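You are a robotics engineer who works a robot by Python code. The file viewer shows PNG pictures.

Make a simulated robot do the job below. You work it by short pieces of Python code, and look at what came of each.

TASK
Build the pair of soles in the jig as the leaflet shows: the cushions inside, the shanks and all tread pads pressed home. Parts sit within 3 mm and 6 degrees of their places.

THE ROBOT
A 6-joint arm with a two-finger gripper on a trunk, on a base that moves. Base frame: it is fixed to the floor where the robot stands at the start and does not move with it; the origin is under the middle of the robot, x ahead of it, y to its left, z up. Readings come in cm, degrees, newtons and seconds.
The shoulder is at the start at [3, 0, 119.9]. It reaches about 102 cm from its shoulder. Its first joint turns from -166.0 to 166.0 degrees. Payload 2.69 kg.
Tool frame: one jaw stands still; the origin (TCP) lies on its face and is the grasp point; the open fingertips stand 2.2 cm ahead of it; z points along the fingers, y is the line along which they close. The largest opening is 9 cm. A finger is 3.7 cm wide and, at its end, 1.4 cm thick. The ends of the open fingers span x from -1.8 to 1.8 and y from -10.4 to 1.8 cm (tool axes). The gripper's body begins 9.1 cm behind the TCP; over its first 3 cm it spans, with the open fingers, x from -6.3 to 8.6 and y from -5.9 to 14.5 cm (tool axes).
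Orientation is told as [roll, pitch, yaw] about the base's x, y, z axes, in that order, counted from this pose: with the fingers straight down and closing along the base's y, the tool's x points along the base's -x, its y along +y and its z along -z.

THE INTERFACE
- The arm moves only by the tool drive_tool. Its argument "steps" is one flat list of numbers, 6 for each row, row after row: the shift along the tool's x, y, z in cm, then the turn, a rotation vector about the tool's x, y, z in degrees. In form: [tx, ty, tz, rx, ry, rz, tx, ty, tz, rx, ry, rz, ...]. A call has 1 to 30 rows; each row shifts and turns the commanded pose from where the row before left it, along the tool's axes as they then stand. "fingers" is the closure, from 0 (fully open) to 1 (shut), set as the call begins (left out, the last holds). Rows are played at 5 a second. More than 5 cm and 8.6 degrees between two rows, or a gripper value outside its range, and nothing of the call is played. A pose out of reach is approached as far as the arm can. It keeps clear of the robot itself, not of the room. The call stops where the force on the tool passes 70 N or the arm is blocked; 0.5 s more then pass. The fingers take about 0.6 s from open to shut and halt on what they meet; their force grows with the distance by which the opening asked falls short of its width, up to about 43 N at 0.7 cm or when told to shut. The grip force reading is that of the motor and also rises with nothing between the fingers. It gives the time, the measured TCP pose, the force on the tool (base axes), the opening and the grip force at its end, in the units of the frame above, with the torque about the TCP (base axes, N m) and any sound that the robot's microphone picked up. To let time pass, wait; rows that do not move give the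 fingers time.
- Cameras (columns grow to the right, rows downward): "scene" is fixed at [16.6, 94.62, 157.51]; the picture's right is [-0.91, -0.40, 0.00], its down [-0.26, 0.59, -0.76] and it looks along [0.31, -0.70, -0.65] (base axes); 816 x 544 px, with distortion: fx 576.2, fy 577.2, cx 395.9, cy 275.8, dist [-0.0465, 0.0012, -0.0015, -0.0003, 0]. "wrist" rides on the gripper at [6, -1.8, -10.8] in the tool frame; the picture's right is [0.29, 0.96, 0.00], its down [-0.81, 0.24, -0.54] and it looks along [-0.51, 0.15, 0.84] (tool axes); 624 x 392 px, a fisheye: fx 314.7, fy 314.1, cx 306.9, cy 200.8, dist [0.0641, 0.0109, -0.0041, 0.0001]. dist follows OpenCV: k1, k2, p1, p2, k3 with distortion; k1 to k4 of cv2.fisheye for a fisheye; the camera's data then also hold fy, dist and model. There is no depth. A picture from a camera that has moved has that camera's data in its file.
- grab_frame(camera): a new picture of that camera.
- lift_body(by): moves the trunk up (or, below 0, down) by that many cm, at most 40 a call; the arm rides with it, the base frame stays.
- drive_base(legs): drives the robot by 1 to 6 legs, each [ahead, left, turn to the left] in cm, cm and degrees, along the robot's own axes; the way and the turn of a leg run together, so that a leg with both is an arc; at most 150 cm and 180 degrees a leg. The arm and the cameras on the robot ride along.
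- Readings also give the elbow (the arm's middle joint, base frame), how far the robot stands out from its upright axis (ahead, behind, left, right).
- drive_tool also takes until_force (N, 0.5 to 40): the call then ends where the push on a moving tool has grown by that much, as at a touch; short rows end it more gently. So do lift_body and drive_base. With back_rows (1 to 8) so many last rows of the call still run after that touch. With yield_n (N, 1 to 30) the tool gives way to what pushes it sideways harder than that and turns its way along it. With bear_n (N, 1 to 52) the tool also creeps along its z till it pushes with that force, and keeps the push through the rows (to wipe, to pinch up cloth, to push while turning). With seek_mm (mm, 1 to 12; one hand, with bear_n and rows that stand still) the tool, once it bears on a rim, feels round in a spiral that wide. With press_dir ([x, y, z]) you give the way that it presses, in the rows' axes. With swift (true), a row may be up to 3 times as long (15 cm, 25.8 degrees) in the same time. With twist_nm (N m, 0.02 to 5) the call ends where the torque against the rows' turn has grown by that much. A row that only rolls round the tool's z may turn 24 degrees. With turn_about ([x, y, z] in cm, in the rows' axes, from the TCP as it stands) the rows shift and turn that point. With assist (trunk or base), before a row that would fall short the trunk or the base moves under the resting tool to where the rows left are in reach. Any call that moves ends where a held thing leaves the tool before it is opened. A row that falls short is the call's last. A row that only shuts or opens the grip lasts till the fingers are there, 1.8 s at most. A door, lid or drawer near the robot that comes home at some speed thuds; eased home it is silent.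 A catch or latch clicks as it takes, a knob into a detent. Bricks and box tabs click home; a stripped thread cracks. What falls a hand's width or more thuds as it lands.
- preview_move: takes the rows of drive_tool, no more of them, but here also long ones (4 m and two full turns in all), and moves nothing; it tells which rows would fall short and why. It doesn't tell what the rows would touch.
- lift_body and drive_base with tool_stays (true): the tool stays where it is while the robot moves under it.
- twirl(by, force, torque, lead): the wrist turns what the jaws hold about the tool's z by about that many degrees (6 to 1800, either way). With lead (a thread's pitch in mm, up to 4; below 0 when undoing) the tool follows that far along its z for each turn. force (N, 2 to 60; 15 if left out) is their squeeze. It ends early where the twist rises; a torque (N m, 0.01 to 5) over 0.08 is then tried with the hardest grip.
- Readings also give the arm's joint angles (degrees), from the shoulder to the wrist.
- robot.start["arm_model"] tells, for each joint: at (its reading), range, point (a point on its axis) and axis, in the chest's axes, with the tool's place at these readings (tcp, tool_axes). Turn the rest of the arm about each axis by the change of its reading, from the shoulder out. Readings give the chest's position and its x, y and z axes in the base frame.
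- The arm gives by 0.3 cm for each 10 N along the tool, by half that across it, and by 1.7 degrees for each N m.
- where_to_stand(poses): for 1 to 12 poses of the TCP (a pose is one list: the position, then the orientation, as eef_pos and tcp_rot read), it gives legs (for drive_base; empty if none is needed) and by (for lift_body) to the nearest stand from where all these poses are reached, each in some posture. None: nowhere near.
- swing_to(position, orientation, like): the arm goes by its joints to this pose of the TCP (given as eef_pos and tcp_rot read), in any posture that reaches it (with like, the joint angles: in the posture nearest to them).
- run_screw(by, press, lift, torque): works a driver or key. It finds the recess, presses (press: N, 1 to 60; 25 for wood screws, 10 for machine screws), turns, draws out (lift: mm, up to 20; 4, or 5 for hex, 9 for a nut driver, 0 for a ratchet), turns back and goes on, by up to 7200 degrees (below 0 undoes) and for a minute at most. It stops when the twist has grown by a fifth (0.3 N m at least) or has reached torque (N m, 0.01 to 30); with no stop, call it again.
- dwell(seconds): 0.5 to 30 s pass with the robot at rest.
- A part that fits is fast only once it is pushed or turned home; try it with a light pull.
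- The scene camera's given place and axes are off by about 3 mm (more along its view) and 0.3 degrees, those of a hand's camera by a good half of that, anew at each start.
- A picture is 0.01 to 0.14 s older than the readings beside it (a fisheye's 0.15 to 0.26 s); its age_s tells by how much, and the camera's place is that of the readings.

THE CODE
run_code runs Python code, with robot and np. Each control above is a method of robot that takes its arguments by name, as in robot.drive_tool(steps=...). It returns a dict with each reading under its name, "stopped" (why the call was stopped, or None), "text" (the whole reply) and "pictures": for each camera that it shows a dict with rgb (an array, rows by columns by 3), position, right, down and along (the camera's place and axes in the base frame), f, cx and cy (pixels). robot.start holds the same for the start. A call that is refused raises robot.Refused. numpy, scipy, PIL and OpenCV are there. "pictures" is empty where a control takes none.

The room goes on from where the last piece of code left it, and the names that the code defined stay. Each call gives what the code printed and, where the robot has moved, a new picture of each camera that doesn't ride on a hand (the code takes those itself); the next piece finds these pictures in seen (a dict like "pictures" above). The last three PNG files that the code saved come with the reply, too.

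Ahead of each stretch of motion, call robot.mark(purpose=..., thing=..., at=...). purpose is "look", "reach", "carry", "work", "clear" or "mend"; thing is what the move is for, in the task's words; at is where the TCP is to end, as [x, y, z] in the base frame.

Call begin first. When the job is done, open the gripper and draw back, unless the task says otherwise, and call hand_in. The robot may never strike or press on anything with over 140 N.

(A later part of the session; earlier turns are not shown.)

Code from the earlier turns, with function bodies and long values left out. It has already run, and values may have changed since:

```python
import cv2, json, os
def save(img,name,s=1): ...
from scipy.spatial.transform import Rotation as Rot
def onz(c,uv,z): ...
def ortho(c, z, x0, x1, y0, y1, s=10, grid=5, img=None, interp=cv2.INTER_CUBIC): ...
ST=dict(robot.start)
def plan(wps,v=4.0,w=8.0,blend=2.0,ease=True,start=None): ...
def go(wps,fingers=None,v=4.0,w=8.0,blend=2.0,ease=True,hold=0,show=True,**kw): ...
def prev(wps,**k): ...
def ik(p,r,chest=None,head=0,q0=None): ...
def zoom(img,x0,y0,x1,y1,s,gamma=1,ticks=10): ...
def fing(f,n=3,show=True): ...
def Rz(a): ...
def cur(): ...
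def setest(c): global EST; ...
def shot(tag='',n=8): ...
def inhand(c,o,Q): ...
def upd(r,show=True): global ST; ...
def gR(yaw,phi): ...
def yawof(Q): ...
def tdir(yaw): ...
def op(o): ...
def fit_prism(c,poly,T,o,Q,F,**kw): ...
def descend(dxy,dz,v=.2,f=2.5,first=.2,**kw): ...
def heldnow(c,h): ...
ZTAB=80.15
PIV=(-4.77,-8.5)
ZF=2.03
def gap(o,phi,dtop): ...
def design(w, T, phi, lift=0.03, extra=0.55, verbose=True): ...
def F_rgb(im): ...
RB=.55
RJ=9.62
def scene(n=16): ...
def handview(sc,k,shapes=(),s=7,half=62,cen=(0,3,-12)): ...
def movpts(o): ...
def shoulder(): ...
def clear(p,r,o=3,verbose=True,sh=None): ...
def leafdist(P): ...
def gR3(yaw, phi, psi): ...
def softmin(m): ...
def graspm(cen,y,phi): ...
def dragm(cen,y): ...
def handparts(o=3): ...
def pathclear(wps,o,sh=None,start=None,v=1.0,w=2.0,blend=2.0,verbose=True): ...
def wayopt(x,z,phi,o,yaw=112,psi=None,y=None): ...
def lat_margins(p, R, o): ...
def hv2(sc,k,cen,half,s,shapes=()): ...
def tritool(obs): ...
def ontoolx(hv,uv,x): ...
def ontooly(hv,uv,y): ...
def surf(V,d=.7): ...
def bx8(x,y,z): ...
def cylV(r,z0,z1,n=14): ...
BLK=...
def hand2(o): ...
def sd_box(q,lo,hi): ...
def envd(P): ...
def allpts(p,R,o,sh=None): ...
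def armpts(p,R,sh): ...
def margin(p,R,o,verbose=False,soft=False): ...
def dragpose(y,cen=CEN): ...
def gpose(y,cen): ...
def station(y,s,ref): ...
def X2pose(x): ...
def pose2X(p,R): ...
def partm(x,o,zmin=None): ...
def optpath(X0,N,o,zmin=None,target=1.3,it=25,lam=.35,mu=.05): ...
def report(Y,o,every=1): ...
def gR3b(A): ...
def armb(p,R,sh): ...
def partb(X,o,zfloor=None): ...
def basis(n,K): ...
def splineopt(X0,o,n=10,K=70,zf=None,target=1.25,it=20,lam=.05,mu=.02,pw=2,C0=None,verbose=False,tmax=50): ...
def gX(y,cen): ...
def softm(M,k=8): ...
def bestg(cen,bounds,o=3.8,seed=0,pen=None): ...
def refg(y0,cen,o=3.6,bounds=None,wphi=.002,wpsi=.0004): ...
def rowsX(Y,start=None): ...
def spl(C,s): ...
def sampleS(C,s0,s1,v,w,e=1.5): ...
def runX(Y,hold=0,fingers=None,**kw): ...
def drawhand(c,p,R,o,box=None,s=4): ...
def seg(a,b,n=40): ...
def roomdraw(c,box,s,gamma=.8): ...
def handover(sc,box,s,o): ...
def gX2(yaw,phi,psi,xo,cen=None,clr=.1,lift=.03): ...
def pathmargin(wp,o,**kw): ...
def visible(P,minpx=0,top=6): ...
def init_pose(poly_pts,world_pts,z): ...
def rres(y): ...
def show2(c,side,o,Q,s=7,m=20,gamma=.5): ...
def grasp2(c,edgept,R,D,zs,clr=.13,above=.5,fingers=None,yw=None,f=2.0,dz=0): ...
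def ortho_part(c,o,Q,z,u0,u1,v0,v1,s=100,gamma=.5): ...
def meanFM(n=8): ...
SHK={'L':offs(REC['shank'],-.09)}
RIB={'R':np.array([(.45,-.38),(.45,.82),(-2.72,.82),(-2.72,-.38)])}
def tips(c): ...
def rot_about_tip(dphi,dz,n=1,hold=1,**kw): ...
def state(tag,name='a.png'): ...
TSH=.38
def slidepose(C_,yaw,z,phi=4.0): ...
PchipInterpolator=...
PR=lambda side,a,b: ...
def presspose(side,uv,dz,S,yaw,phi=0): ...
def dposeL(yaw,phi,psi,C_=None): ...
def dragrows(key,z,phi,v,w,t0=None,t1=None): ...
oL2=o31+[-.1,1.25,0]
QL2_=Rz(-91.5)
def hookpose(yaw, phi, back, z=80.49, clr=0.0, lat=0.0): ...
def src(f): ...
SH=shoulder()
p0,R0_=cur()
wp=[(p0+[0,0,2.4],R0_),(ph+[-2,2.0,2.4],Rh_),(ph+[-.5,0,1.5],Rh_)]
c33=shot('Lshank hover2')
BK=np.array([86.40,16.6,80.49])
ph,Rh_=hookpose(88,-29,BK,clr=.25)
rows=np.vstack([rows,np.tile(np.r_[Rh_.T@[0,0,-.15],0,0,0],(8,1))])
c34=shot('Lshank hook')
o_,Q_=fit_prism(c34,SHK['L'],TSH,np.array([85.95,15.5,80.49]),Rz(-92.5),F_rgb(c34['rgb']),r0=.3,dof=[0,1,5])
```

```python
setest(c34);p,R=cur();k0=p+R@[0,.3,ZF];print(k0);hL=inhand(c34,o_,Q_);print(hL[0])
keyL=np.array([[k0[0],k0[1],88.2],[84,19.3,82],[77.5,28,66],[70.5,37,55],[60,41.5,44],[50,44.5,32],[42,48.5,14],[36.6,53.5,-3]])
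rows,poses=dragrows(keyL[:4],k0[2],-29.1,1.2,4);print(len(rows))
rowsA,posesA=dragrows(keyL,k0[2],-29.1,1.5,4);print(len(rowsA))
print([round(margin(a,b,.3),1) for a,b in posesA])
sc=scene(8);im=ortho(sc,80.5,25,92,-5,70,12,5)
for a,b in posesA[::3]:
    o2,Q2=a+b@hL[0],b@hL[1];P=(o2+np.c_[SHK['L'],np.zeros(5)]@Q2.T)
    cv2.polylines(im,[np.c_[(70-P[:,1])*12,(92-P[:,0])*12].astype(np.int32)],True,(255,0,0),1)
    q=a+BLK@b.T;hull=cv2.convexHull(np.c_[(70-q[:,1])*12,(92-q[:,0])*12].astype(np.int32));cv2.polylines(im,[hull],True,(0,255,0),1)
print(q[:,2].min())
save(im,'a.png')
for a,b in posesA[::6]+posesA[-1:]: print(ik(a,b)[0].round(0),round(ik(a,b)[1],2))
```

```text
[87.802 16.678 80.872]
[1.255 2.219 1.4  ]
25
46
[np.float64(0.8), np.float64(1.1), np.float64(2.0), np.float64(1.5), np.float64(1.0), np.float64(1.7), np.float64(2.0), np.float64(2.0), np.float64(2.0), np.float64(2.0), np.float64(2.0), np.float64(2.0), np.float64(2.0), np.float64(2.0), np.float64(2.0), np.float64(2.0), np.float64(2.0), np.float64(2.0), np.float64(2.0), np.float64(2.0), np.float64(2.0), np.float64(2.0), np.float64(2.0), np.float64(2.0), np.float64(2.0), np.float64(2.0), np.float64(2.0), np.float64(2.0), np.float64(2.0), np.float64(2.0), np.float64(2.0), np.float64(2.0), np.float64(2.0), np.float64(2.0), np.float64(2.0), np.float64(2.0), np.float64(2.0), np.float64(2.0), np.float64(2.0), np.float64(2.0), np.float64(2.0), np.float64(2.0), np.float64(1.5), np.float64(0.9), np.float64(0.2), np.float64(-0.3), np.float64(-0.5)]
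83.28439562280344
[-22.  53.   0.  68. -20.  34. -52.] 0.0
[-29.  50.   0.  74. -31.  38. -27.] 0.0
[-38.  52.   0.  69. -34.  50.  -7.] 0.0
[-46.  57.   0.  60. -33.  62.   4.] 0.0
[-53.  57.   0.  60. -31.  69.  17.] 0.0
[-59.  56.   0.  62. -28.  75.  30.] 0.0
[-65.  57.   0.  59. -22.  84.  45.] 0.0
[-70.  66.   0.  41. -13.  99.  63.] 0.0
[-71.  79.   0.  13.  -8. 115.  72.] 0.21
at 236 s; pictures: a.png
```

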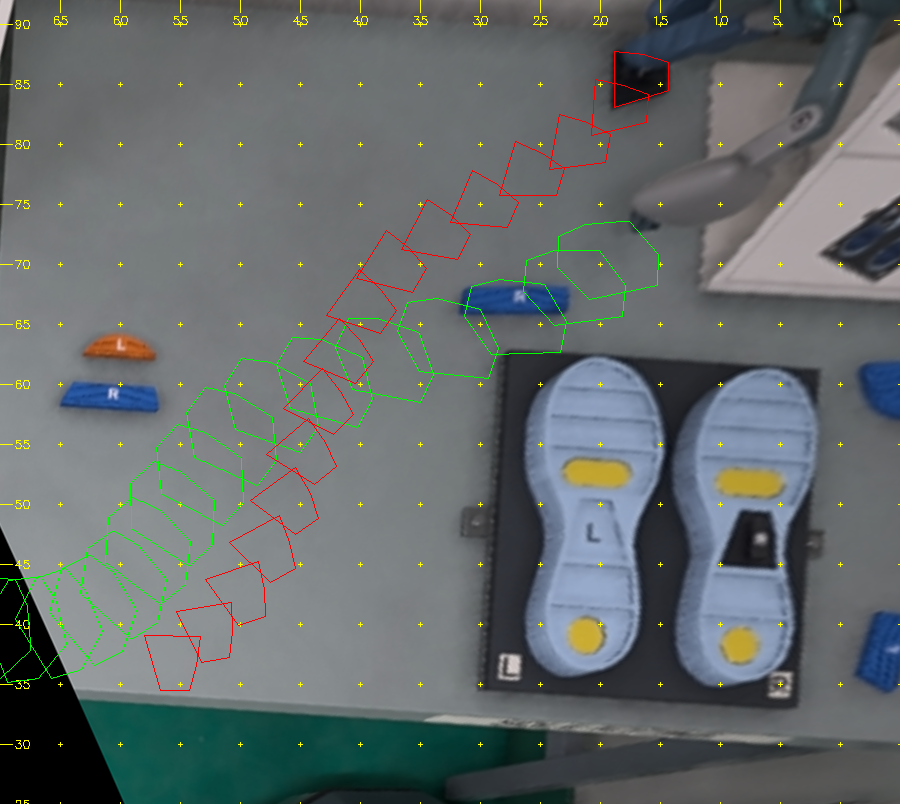

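```python
CEN=np.array([0,.86,1.49])
def hookrows(key,v,w):
    key=np.array(key,float);p,R=cur();z=(p+R@CEN)[2]
    t_=np.r_[0,np.cumsum(np.maximum(np.abs(np.diff(key[:,2]))/w,np.linalg.norm(np.diff(key[:,:2],axis=0),axis=1)/v))]
    T=t_[-1]+2;n=int(np.ceil(T));t=np.arange(1,n+1)*T/n;a_=2.;vm=t_[-1]/(T-a_);u=np.where(t<a_,.5*vm*t*t/a_,np.where(t>T-a_,t_[-1]-.5*vm*(T-t)**2/a_,vm*(t-a_/2)))
    K_=PchipInterpolator(t_,key)(u);poses=[cur()]+[(np.r_[k[:2],z]-gR(k[2],k[3])@CEN,gR(k[2],k[3])) for k in K_]
    return np.array([np.r_[A.T@(b-a),np.degrees(Rot.from_matrix(A.T@B).as_rotvec())] for (a,A),(b,B) in zip(poses[:-1],poses[1:])]),poses
setest(c34);p,R=cur();k0=p+R@CEN
k1=[[k0[0],k0[1],88.2,-29.1],[83.4,19.6,82,-29.1],[77,28,66,-27],[70,36.5,55,-25],[66,38.6,50,-24]]
rows,poses=hookrows(k1,1.2,4);print(len(rows),np.round([margin(a,b,.3) for a,b in poses],1))
robot.mark(purpose='carry',thing='L shank',at=[float(x) for x in poses[-1][0].round(1)])
rows=np.vstack([rows,np.zeros((30-len(rows),6))[:2]])
r=upd(robot.drive_tool(steps=[float(x) for x in rows.ravel()],bear_n=4,press_dir=[float(x) for x in R.T@[0,0,-1]]))
c35=shot('Lshank hook mid');tips(c35)
save(zoom(c35['rgb'],0,0,624,392,2,.6,0),'w.png')
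```

```text
28 [0.8 1.  1.8 1.8 1.5 1.2 1.9 2.  2.1 2.2 2.3 2.3 2.4 2.5 2.6 2.6 2.7 2.8 2.8 2.9 2.9 3.  3.1 3.1 3.2 3.3 3.3 3.4 3.4]
t 242.4 pos [66.11, 38.45, 82.54] rot [-23.9, 0.0, 49.9] F [2.5, -0.3, 5.4] M [0.01, -0.1, -0.01] open 0.26 grip 0.2 | stop: 
    ['mean force: [1.24, -0.71, 2.93]']
[ 66.14  38.49  82.48  49.86 -23.93   0.01] ball bottom 82.01 fixed 80.62
at 242 s; pictures: scene, w.png
```

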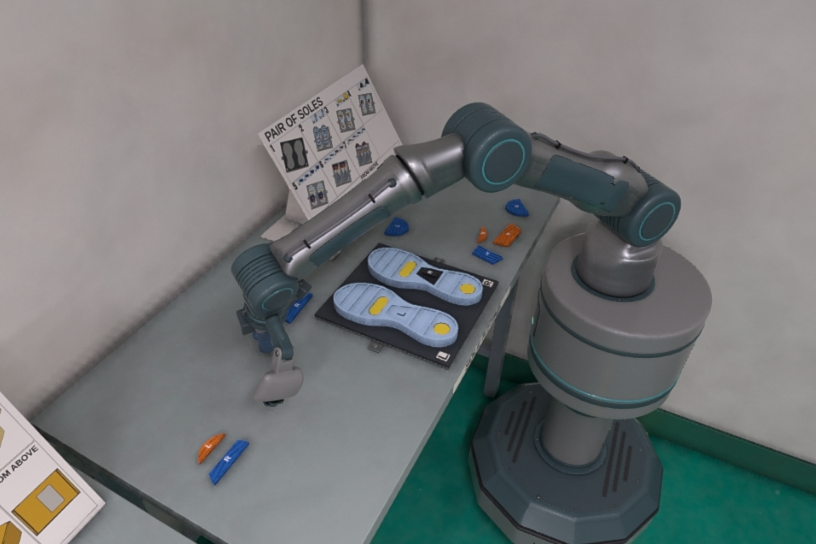

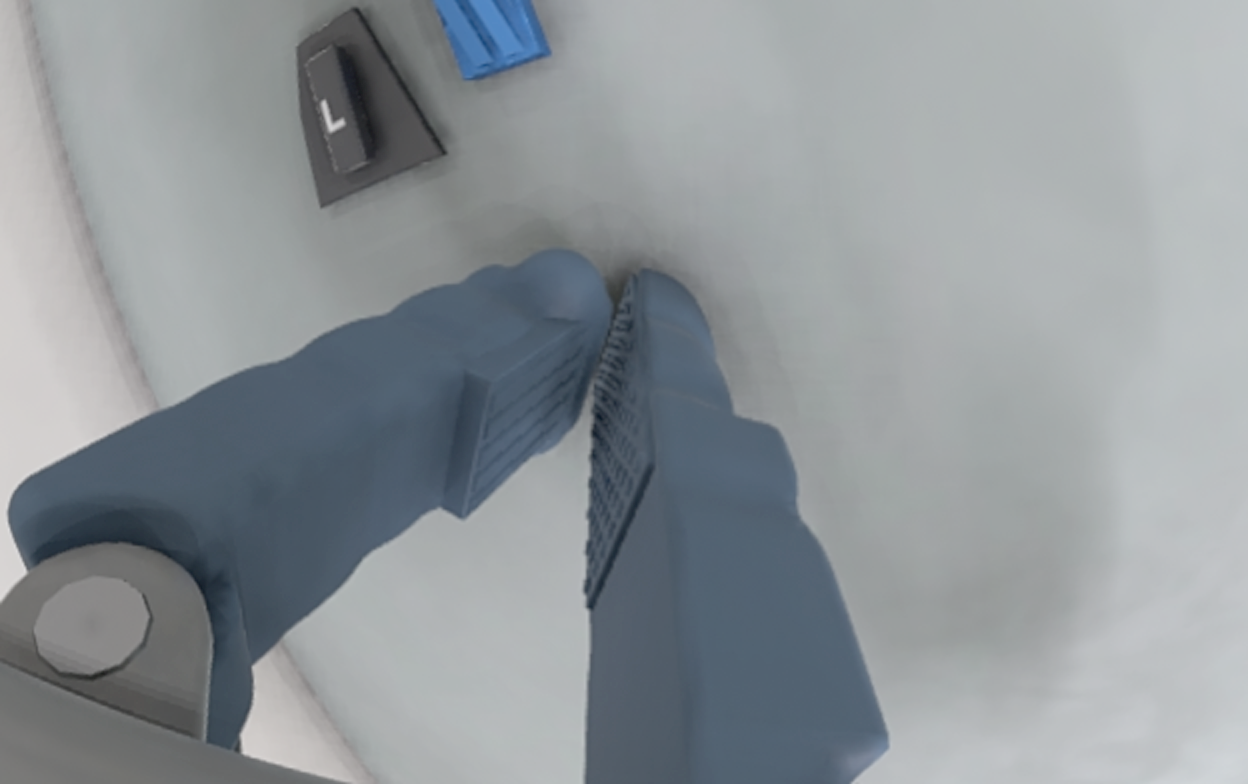

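```python
uv=np.array([[298,46],[358,8],[446,153],[321,206]])/2
W_=onz(c35,uv,80.49);print(W_)
o_,Q_=init_pose(SHK['L'][[0,4,3,2]],W_[:,:2],80.49)
o_,Q_=fit_prism(c35,SHK['L'],TSH,o_,Q_,F_rgb(c35['rgb']),r0=.3,dof=[0,1,5]);print(o_,yawof(Q_))
oL3,QL3=o_,Q_
print((oL3+np.c_[SHK['L'],np.zeros(len(SHK['L']))]@QL3.T)[:,:2].round(2))
save(show2(c35,'L',o_,Q_),'a.png')
save(ortho(c35,80.6,62,80,24,42,50,2),'b.png')
```

```text
[[72.774 27.725 80.49 ]
 [70.312 28.032 80.49 ]
 [69.323 32.63  80.49 ]
 [74.141 32.103 80.49 ]]
fit [71.981 28.939 80.49 ] [  0.      0.    -95.223] n 139 / 139 med 0.035 grow 0.0
[71.981 28.939 80.49 ] -95.22266221381385
[[72.88 27.64]
 [73.71 29.7 ]
 [74.21 32.08]
 [69.55 32.51]
 [70.54 27.86]]
at 242 s; pictures: a.png, b.png
```

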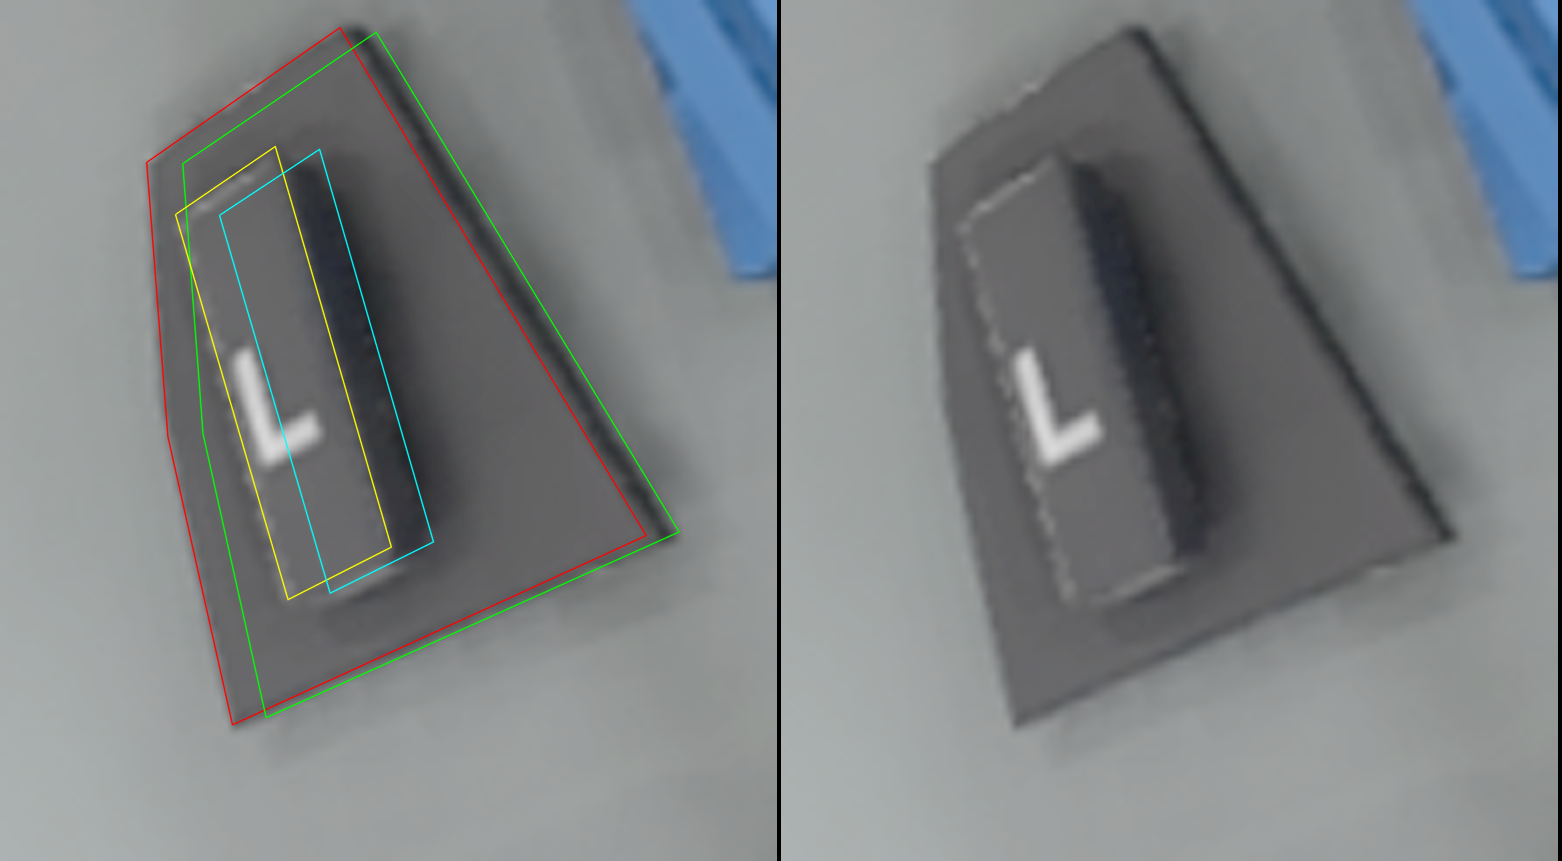

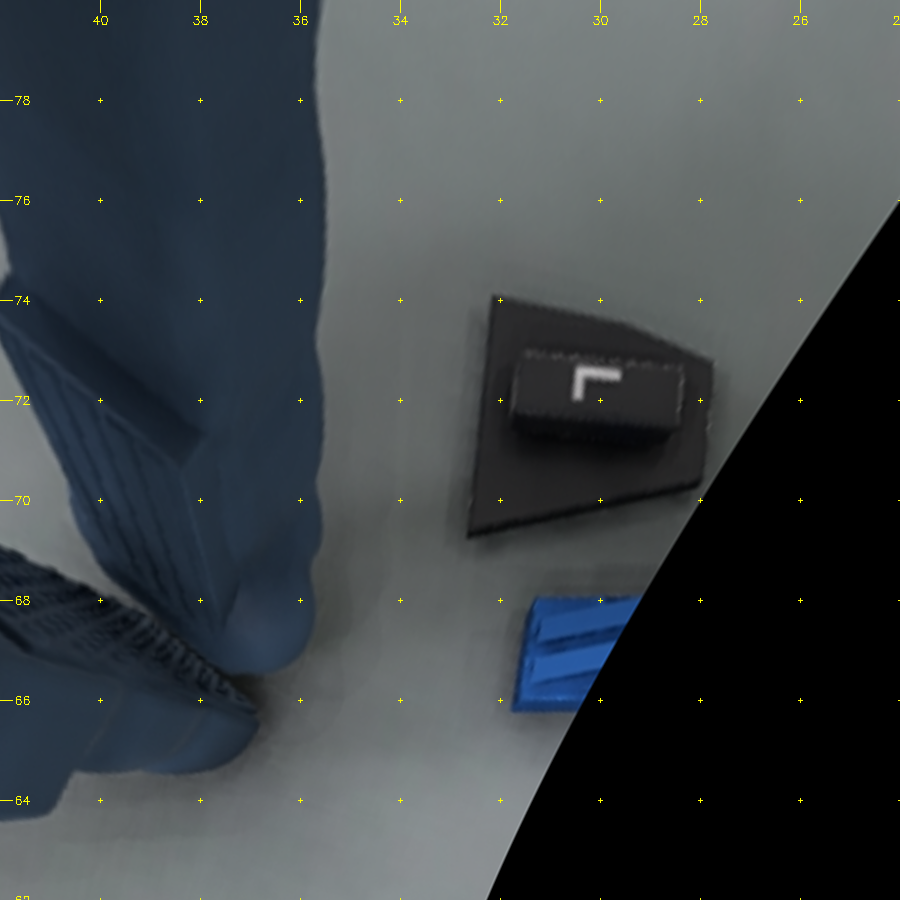

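```python
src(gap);print(RB,PIV,RJ,ZF,ZTAB)
for ph_ in (2,3,3.5,4,5):
    D=design(4.53,.38,ph_,lift=0,extra=.8)
oL3=np.array([71.87,29.0,80.49]);QL3=Rz(-95.5)
yw=-5.5
WE=oL3+QL3@[-3.33,-.25,0];print('wide end',WE)
def cagepose(C_,yaw,phi,z=ZTAB):
    R=gR(yaw,phi);return np.r_[np.array(C_)[:2]+tdir(yaw)[:2]*2.27,z]-R@[0,0,ZF],R
C0=WE[:2]-tdir(yw)[:2]*2.27
keyC=np.array([[C0[0],C0[1],yw],[72.2,34.3,-15],[70.5,37.3,-45],[65,38.5,-75],[55,39,-93.1],[38,40,-93.1]])
for k in keyC:
    a,b=cagepose(k[:2],k[2],3.3);print(a.round(1),ik(a,b)[0].round(0),round(ik(a,b)[1],2),end=' ');margin(a,b,4.6,True)
```

```text
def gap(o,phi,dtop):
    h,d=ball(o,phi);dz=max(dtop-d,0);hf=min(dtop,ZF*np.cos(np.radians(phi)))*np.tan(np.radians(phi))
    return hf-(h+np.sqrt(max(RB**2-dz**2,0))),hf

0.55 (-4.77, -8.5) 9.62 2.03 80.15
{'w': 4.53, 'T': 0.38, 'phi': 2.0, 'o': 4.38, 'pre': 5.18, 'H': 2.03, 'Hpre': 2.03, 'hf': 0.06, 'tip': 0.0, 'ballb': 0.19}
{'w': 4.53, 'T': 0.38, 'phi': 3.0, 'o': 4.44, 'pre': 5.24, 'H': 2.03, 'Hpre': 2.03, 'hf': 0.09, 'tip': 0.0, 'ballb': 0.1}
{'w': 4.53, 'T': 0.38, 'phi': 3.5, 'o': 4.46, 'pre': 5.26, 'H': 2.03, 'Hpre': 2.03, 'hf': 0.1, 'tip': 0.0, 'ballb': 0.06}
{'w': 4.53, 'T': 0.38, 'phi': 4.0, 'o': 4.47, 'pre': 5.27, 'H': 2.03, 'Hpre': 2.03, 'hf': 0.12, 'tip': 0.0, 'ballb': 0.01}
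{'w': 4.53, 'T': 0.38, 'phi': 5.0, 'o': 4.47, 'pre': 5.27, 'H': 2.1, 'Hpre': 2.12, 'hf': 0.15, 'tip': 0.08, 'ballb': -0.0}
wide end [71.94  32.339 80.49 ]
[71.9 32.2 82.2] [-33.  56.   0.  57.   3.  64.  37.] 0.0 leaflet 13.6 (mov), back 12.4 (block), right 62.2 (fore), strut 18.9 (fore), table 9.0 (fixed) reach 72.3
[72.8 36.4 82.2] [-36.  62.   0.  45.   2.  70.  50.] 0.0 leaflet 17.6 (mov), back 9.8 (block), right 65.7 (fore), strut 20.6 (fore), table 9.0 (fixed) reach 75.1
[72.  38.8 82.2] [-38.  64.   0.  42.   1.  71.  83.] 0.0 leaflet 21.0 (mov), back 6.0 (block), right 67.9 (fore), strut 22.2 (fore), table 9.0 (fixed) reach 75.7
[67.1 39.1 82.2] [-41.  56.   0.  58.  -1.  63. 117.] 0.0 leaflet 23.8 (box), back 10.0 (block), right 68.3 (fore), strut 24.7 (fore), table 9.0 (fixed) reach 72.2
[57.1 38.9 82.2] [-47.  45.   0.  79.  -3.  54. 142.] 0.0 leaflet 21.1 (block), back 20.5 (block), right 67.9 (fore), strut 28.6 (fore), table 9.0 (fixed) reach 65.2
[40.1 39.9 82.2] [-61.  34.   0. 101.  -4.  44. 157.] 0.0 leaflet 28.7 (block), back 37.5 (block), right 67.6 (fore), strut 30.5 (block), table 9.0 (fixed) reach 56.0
at 242 s; pictures: none, as the robot has not moved
```

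```python
pc,Rc=cagepose(C0+tdir(yw)[:2]*.25,yw,3.0);print(pc)
robot.mark(purpose='mend',thing='L shank',at=[float(x) for x in pc.round(1)])
setest(c35);p0,R0_=cur()
wp=[(p0+[0,0,2.0],R0_),(pc+[-.5,.7,2.6],Rc),(pc+[0,0,1.5],Rc)]
print(pathmargin(wp,5.3,v=2.5,w=7.5,blend=1.2))
go(wp,fingers=op(5.3),v=2.5,w=7.5,blend=1.2,hold=4)
c36=shot('Lshank cage hover');tips(c36)
o_,Q_=fit_prism(c36,SHK['L'],TSH,oL3,QL3,F_rgb(c36['rgb']),r0=.3,dof=[0,1,5]);print(o_,yawof(Q_))
save(zoom(c36['rgb'],0,0,624,392,2,.6,0),'w.png');save(show2(c36,'L',o_,Q_),'a.png')
```

```text
[71.954 32.482 82.177]
[3.8 4.4 4.1 3.8 3.6 3.5 3.4 3.4 3.4 3.5 3.6 3.7]
t 245.7 pos [71.97, 32.48, 83.44] rot [3.0, 0.2, -5.5] F [-0.8, 0.0, -0.5] M [-0.03, 0.03, -0.01] open 5.31 grip 0.0 | stop: 
    ['mean force: [0.12, 0.17, -0.13]']
[71.96 32.48 83.43 -5.5   2.94 -0.23] ball bottom 81.52 fixed 81.4
fit [71.908 28.794 80.49 ] [  0.      0.    -95.347] n 178 / 178 med 0.023 grow 0.0
[71.908 28.794 80.49 ] -95.34657439594824
at 246 s; pictures: scene, w.png
```

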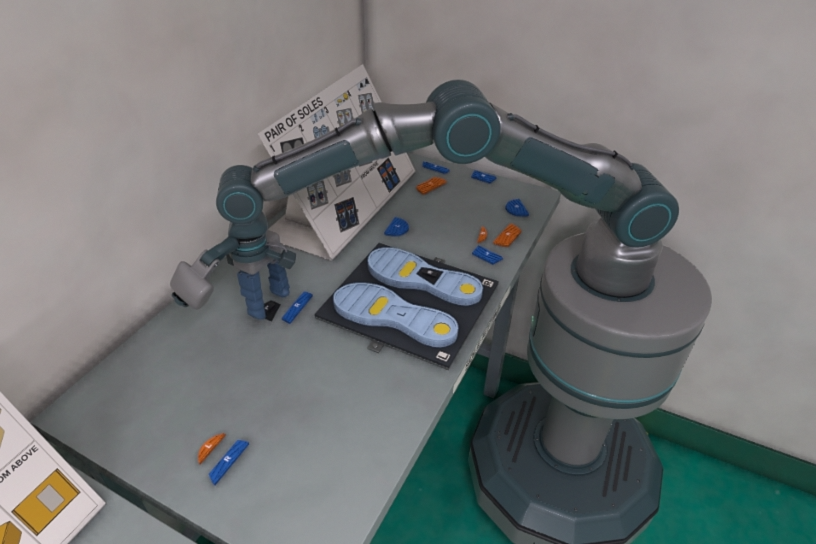

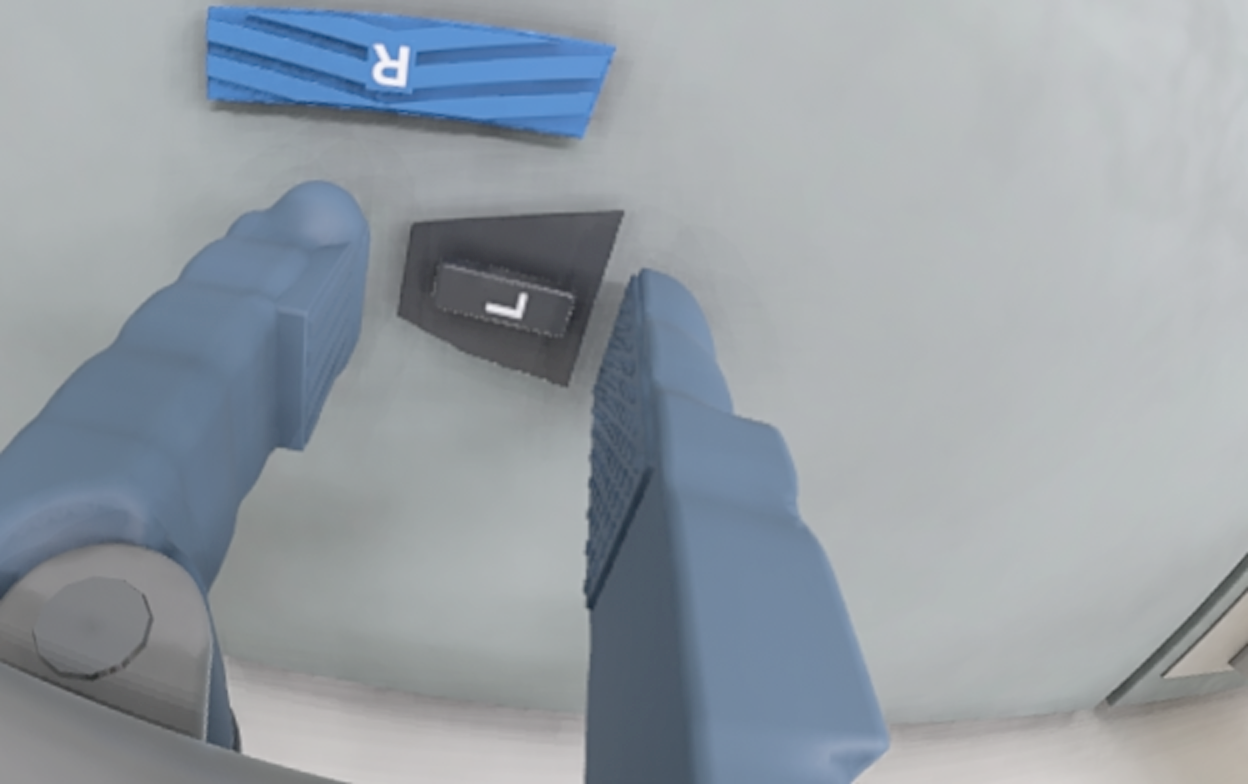

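```python
oL3,QL3=o_,Q_;WE=oL3+QL3@[-3.33,-.22,0];C0=WE[:2]-tdir(yw)[:2]*2.27
pc,Rc=cagepose(C0+tdir(yw)[:2]*.22,yw,3.0);setest(c36)
rows=plan([(pc+[0,0,.55],Rc)],v=.6,ease=False)
rows=np.vstack([rows,np.tile(np.r_[Rc.T@[0,0,-.15],0,0,0],(6,1))])
r=upd(robot.drive_tool(steps=[float(x) for x in rows.ravel()],until_force=2.0))
r=fing(op(4.3),4)
c37=shot('Lshank caged');tips(c37)
o_,Q_=fit_prism(c37,SHK['L'],TSH,oL3+[0,.2,0],QL3,F_rgb(c37['rgb']),r0=.3,dof=[0,1,5]);print(o_,yawof(Q_),inhand(c37,o_,Q_)[0])
save(show2(c37,'L',o_,Q_,s=5,m=30),'a.png')
```

```text
t 247.8 pos [72.03, 32.16, 82.22] rot [3.1, -0.1, -5.5] F [-0.2, -0.4, -0.5] M [0.04, -0.02, 0.04] open 5.31 grip 0.0 | stop: stopped in row 8: the force on the tool changed by as much as was aske
t 248.9 pos [72.08, 32.13, 82.2] rot [3.0, -0.2, -5.5] F [0.2, 0.0, 1.5] M [-0.11, 0.0, -0.02] open 4.34 grip 0.2 | stop: 
    ['mean force: [0.03, 0.16, 1.03]']
[72.04 32.14 82.23 -5.55  2.94  0.2 ] ball bottom 80.31 fixed 80.2
fit [71.967 28.729 80.49 ] [  0.      0.    -95.377] n 123 / 178 med 0.029 grow 0.0
[71.967 28.729 80.49 ] -95.37699747369034 [-0.256 -3.485  1.563]
at 249 s; pictures: scene, a.png
```

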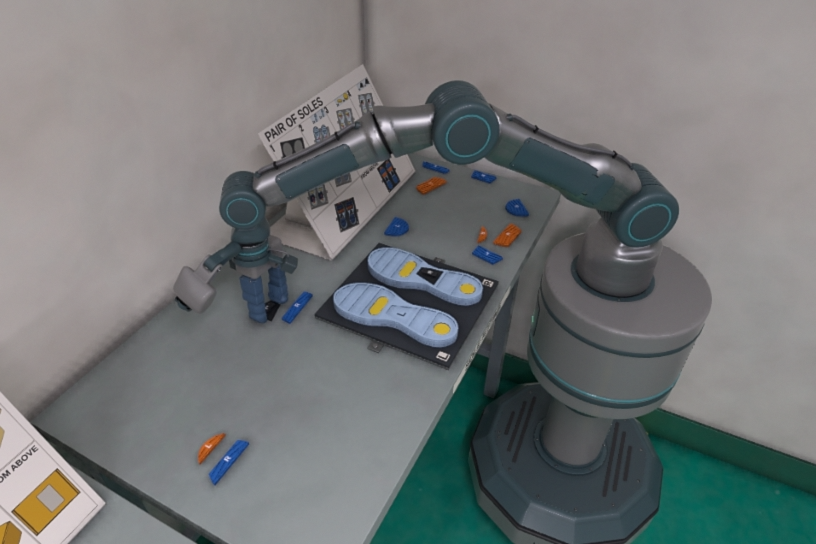

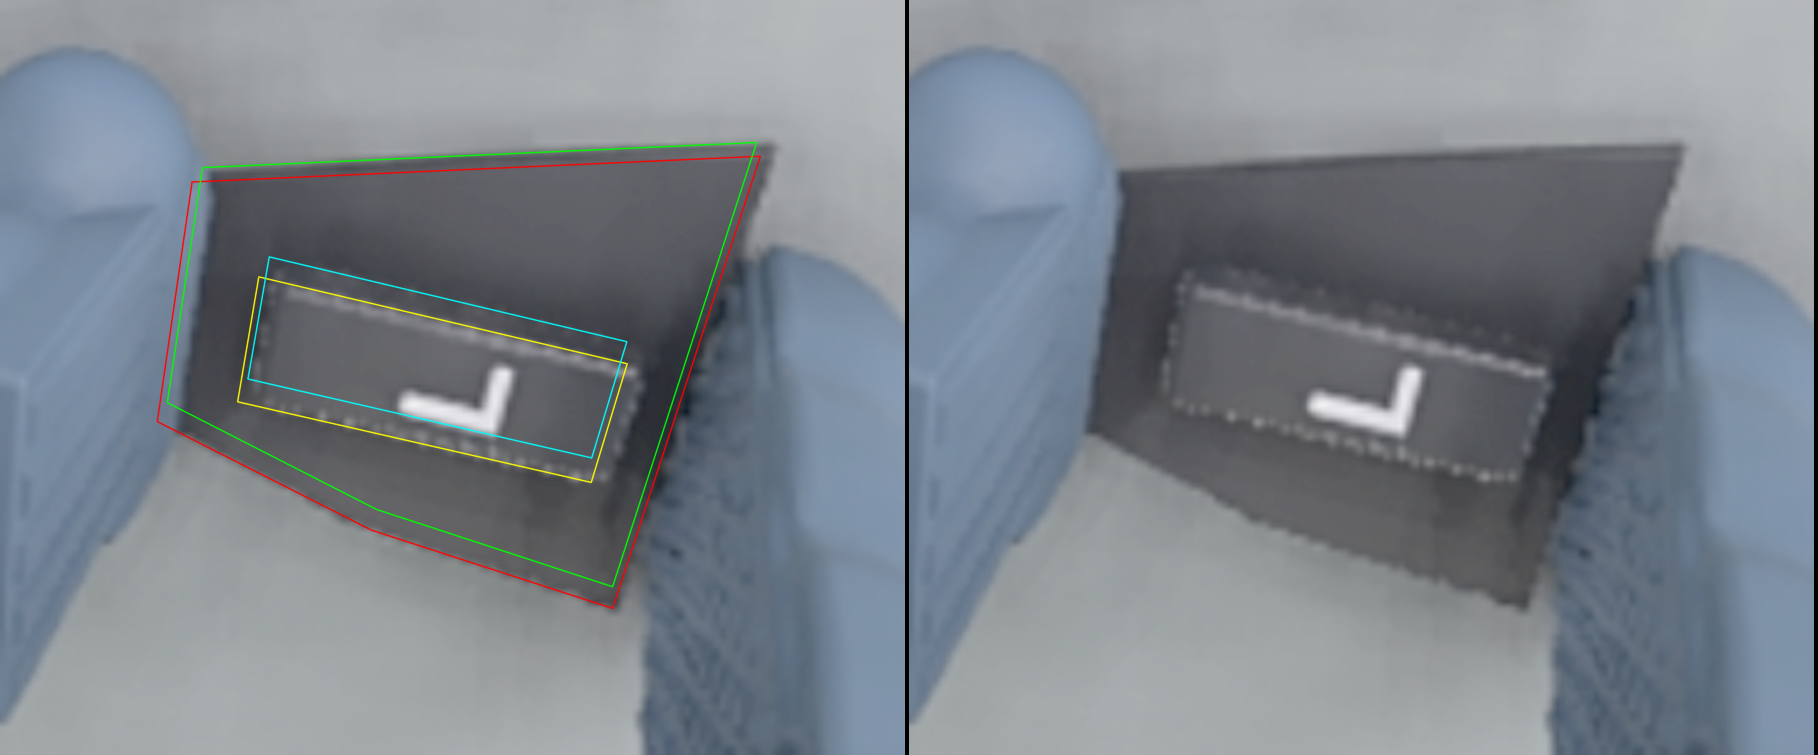

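```python
def cagerows(key,v,w,phi=3.0):
    key=np.array(key,float);p,R=cur();z=(p+R@[0,0,ZF])[2]
    t_=np.r_[0,np.cumsum(np.maximum(np.abs(np.diff(key[:,2]))/w,np.linalg.norm(np.diff(key[:,:2],axis=0),axis=1)/v))]
    T=t_[-1]+2;n=int(np.ceil(T));t=np.arange(1,n+1)*T/n;a_=2.;vm=t_[-1]/(T-a_);u=np.where(t<a_,.5*vm*t*t/a_,np.where(t>T-a_,t_[-1]-.5*vm*(T-t)**2/a_,vm*(t-a_/2)))
    K_=PchipInterpolator(t_,key)(u);poses=[cur()]+[cagepose(k[:2],k[2],phi,z) for k in K_]
    return np.array([np.r_[A.T@(b-a),np.degrees(Rot.from_matrix(A.T@B).as_rotvec())] for (a,A),(b,B) in zip(poses[:-1],poses[1:])]),poses
setest(c37);p,R=cur();k0=(p+R@[0,0,ZF])[:2]-tdir(-5.5)[:2]*2.27
kk=[[k0[0],k0[1],-5.5],[72.2,34.3,-15],[70.5,37.2,-45],[65,38.3,-76],[55,39,-93.1]]
rows,poses=cagerows(kk,1.3,5);print(len(rows),np.round([margin(a,b,4.4) for a,b in poses],1))
robot.mark(purpose='carry',thing='L shank',at=[float(x) for x in poses[-1][0].round(1)])
rows=np.vstack([rows,np.zeros((2,6))])
r=upd(robot.drive_tool(steps=[float(x) for x in rows.ravel()],bear_n=2.5,press_dir=[float(x) for x in R.T@[0,0,-1]]))
c38=shot('Lshank cage mid');tips(c38)
hC=inhand(c37,o_+[0,.14,0],Q_);a,b=heldnow(c38,hC)
o2,Q2=fit_prism(c38,SHK['L'],TSH,np.r_[a[:2],80.49],Rz(yawof(b)),F_rgb(c38['rgb']),r0=.3,dof=[0,1,5]);print(o2,yawof(Q2),inhand(c38,o2,Q2)[0])
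save(zoom(c38['rgb'],0,0,624,392,2,.6,0),'w.png')
```

```text
26 [3.9 3.7 3.2 2.5 2.  1.7 1.5 1.4 1.3 1.4 1.4 1.5 1.8 2.1 2.5 3.  3.5 4.  4.5 5.1 5.6 6.2 6.9 7.5 8.2 8.7 8.8]
t 254.7 pos [57.18, 39.01, 82.46] rot [3.2, 0.2, -92.9] F [0.4, 0.5, 0.6] M [-0.01, 0.0, -0.03] open 4.34 grip 0.0 | stop: 
    ['mean force: [1.16, -0.23, 2.42]']
[ 57.07  38.96  82.52 -92.89   3.15  -0.16] ball bottom 80.58 fixed 80.49
fit [53.744 38.904 80.49 ] [  0.      0.    171.075] n 39 / 178 med 0.042 grow 0.0
[53.744 38.904 80.49 ] 171.07492876024202 [-0.228 -3.428  1.841]
at 255 s; pictures: scene, w.png
```

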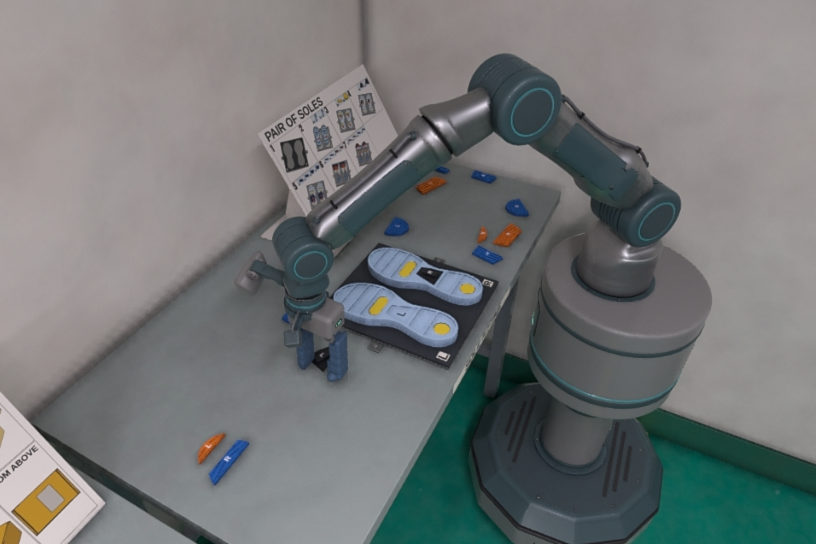

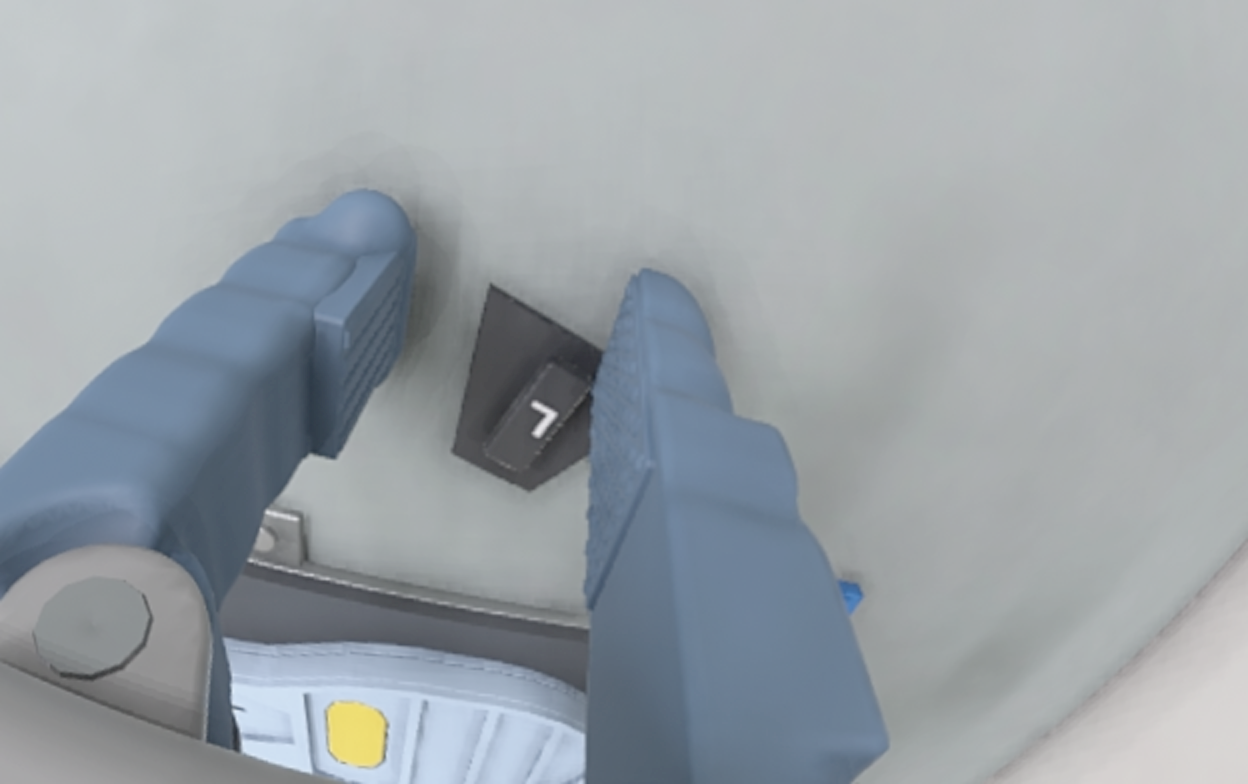

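```python
uv=np.array([[528,490],[453,452],[492,284]])/2
W_=onz(c38,uv,80.49);print(W_)
o_,Q_=init_pose(SHK['L'][[0,4,3]],W_[:,:2],80.49)
o_,Q_=fit_prism(c38,SHK['L'],TSH,o_,Q_,F_rgb(c38['rgb']),r0=.3,dof=[0,1,5]);print(o_,yawof(Q_))
oL4,QL4=o_,Q_
print((oL4+np.c_[SHK['L'],np.zeros(len(SHK['L']))]@QL4.T)[:,:2].round(2))
print('tip',[(c38['p']+c38['R']@[x,0,ZF]).round(2) for x in (-1.55,1.55)])
save(show2(c38,'L',o_,Q_),'a.png')
save(ortho(c38,80.5,48,64,29,45,55,2),'b.png')
```

```text
[[56.155 33.868 80.49 ]
 [54.037 34.735 80.49 ]
 [54.375 39.537 80.49 ]]
fit [55.663 35.333 80.49 ] [   0.       0.    -110.888] n 122 / 177 med 0.019 grow 0.0
[55.663 35.333 80.49 ] -110.88774801024772
[[56.18 33.84]
 [57.53 35.6 ]
 [58.65 37.76]
 [54.28 39.42]
 [53.99 34.68]]
tip [array([57.11, 37.41, 80.49]), array([57.26, 40.51, 80.49])]
at 255 s; pictures: b.png
```

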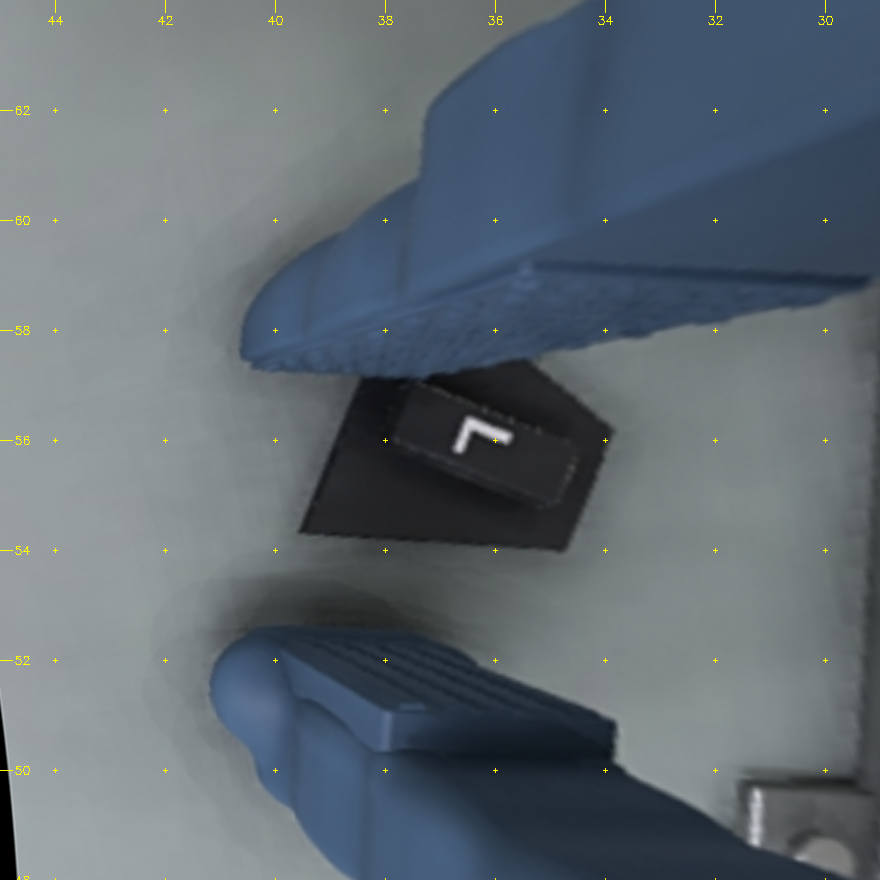

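```python
PW=(oL4+np.c_[SHK['L'],np.zeros(5)]@QL4.T);e_=PW[2]-PW[1];e_/=np.linalg.norm(e_);n_=np.array([e_[1],-e_[0],0]);yw=np.degrees(np.arctan2(n_[1],n_[0]))-90;print(yw)
T0=PW[1]+e_*1.1+n_*.4
def tippose(T,yaw,phi,z=ZTAB):
    R=gR(yaw,phi);return np.r_[np.array(T)[:2],z]-R@[0,0,ZF],R
pc,Rc=tippose(T0,yw,2.0);print(pc,ik(pc,Rc)[0].round(0))
robot.mark(purpose='mend',thing='L shank',at=[float(x) for x in pc.round(1)])
setest(c38);p0,R0_=cur()
go([(p0+[0,0,1.1],R0_),(pc+[0,0,1.4],Rc),(pc+[0,0,.8],Rc)],fingers=op(5.7),v=1.0,w=6,blend=.3,hold=3)
c39=shot('Lshank push hover');tips(c39)
o_,Q_=fit_prism(c39,SHK['L'],TSH,oL4,QL4,F_rgb(c39['rgb']),r0=.3,dof=[0,1,5]);print(o_,yawof(Q_),inhand(c39,o_,Q_)[0])
print(((o_+np.c_[SHK['L'],np.zeros(5)]@Q_.T-c39['p'])@c39['R']).round(2))
save(zoom(c39['rgb'],0,0,624,392,2,.6,0),'w.png')
```

```text
-117.45243230158181
[58.333 36.426 82.179] [-44.  45.   0.  80.  -2.  55. 163.]
t 257.0 pos [58.45, 36.5, 83.04] rot [1.9, 0.2, -117.4] F [0.2, 0.6, 0.8] M [0.0, -0.05, 0.01] open 5.71 grip 0.0 | stop: 
    ['mean force: [0.1, 0.12, -0.02]']
[  58.39   36.47   82.93 -117.51    1.88   -0.23] ball bottom 81.17 fixed 80.9
fit [55.656 35.345 80.49 ] [   0.       0.    -111.128] n 177 / 177 med 0.036 grow 0.0
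[55.656 35.345 80.49 ] -111.12804465547107 [-2.274 -1.985  2.367]
[[-3.36 -0.84  2.4 ]
 [-1.18 -0.45  2.42]
 [ 1.25 -0.44  2.43]
 [ 0.73 -5.08  2.28]
 [-3.62 -3.18  2.32]]
at 257 s; pictures: scene, w.png
```

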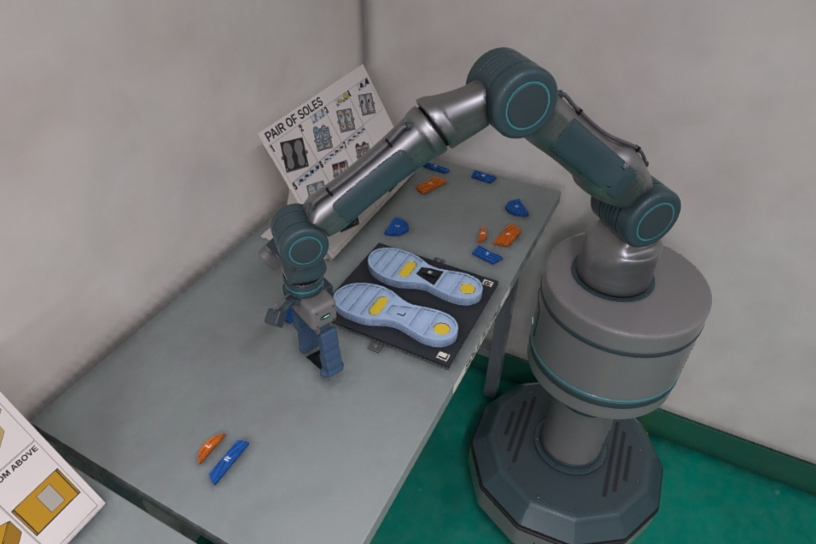

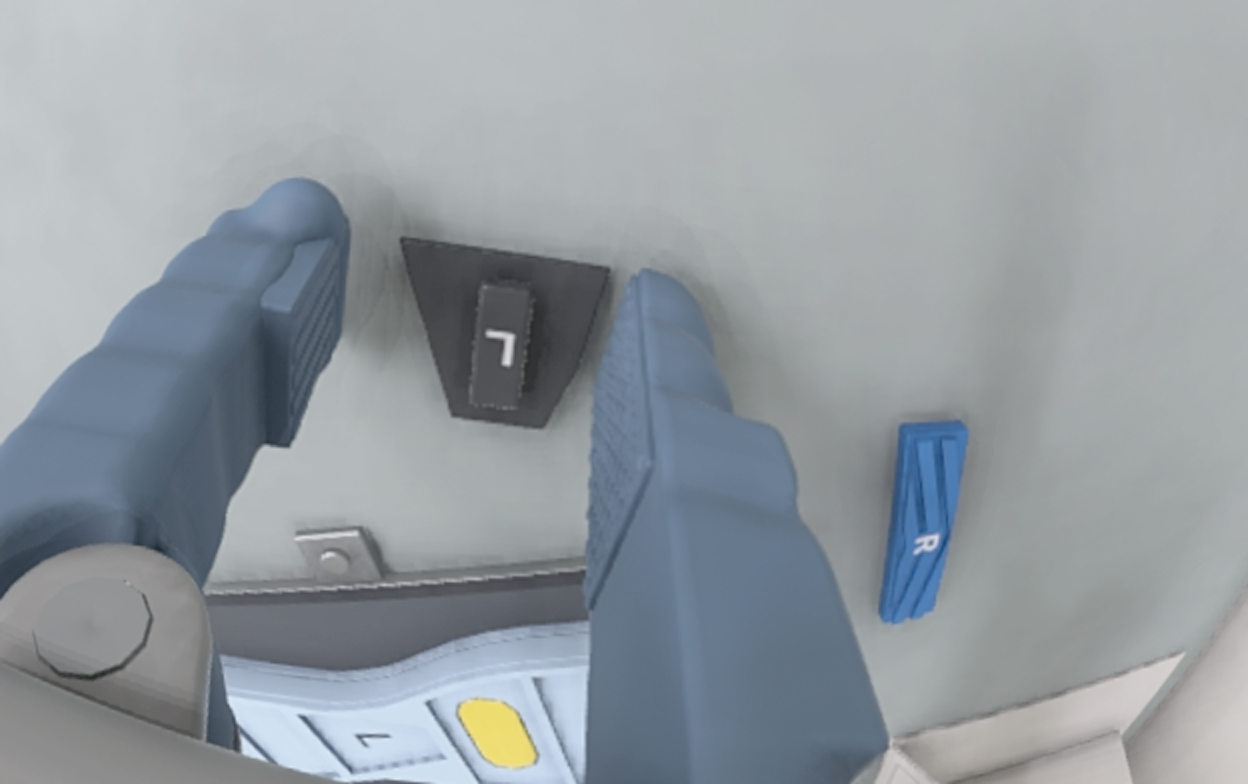

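```python
def tiprows(key,v,w):
    key=np.array(key,float);p,R=cur();z=(p+R@[0,0,ZF])[2]
    t_=np.r_[0,np.cumsum(np.maximum(np.abs(np.diff(key[:,2]))/w,np.linalg.norm(np.diff(key[:,:2],axis=0),axis=1)/v))]
    T=t_[-1]+3;n=int(np.ceil(T));t=np.arange(1,n+1)*T/n;a_=3.;vm=t_[-1]/(T-a_);u=np.where(t<a_,.5*vm*t*t/a_,np.where(t>T-a_,t_[-1]-.5*vm*(T-t)**2/a_,vm*(t-a_/2)))
    K_=PchipInterpolator(t_,key)(u);poses=[cur()]+[tippose(k[:2],k[2],k[3],z) for k in K_]
    return np.array([np.r_[A.T@(b-a),np.degrees(Rot.from_matrix(A.T@B).as_rotvec())] for (a,A),(b,B) in zip(poses[:-1],poses[1:])]),poses
setest(c39);r=descend((0,0),1.2,v=.15,f=2.0,first=.25)
c40=shot('Lshank push start');tips(c40)
p,R=cur();k0=p+R@[0,0,ZF];print(k0)
if k0[2]<80.3:
    kk=[[k0[0],k0[1],-117.5,2],[53,37.5,-109,2],[46,38.0,-99,2],[37.9,37.4,-93.1,2]]
    rows,poses=tiprows(kk,1.0,4);print(len(rows))
    robot.mark(purpose='carry',thing='L shank',at=[float(x) for x in poses[-1][0].round(1)])
    rows=np.vstack([rows,np.zeros((3,6))])
    r=upd(robot.drive_tool(steps=[float(x) for x in rows.ravel()],bear_n=3,press_dir=[float(x) for x in R.T@[0,0,-1]]))
    c41=shot('Lshank at edge');tips(c41)
    save(zoom(c41['rgb'],0,0,624,392,2,.6,0),'w.png')
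```

```text
t 258.7 pos [58.38, 36.46, 82.2] rot [1.9, 0.2, -117.4] F [0.5, 0.3, -0.1] M [0.04, -0.02, -0.01] open 5.71 grip 0.0 | stop: stopped in row 6: the force on the tool changed by as much as was aske
[  58.31   36.45   82.21 -117.49    1.84   -0.23] ball bottom 80.46 fixed 80.18
[58.37  36.427 80.184]
24
t 264.3 pos [37.93, 37.38, 82.2] rot [1.9, -0.2, -93.6] F [1.7, -1.2, 4.9] M [0.04, -0.05, -0.05] open 5.71 grip 0.0 | stop: 
    ['mean force: [1.52, -0.73, 2.85]']
[ 37.78  37.37  82.15 -93.57   1.9    0.13] ball bottom 80.39 fixed 80.12
at 264 s; pictures: scene, w.png
```

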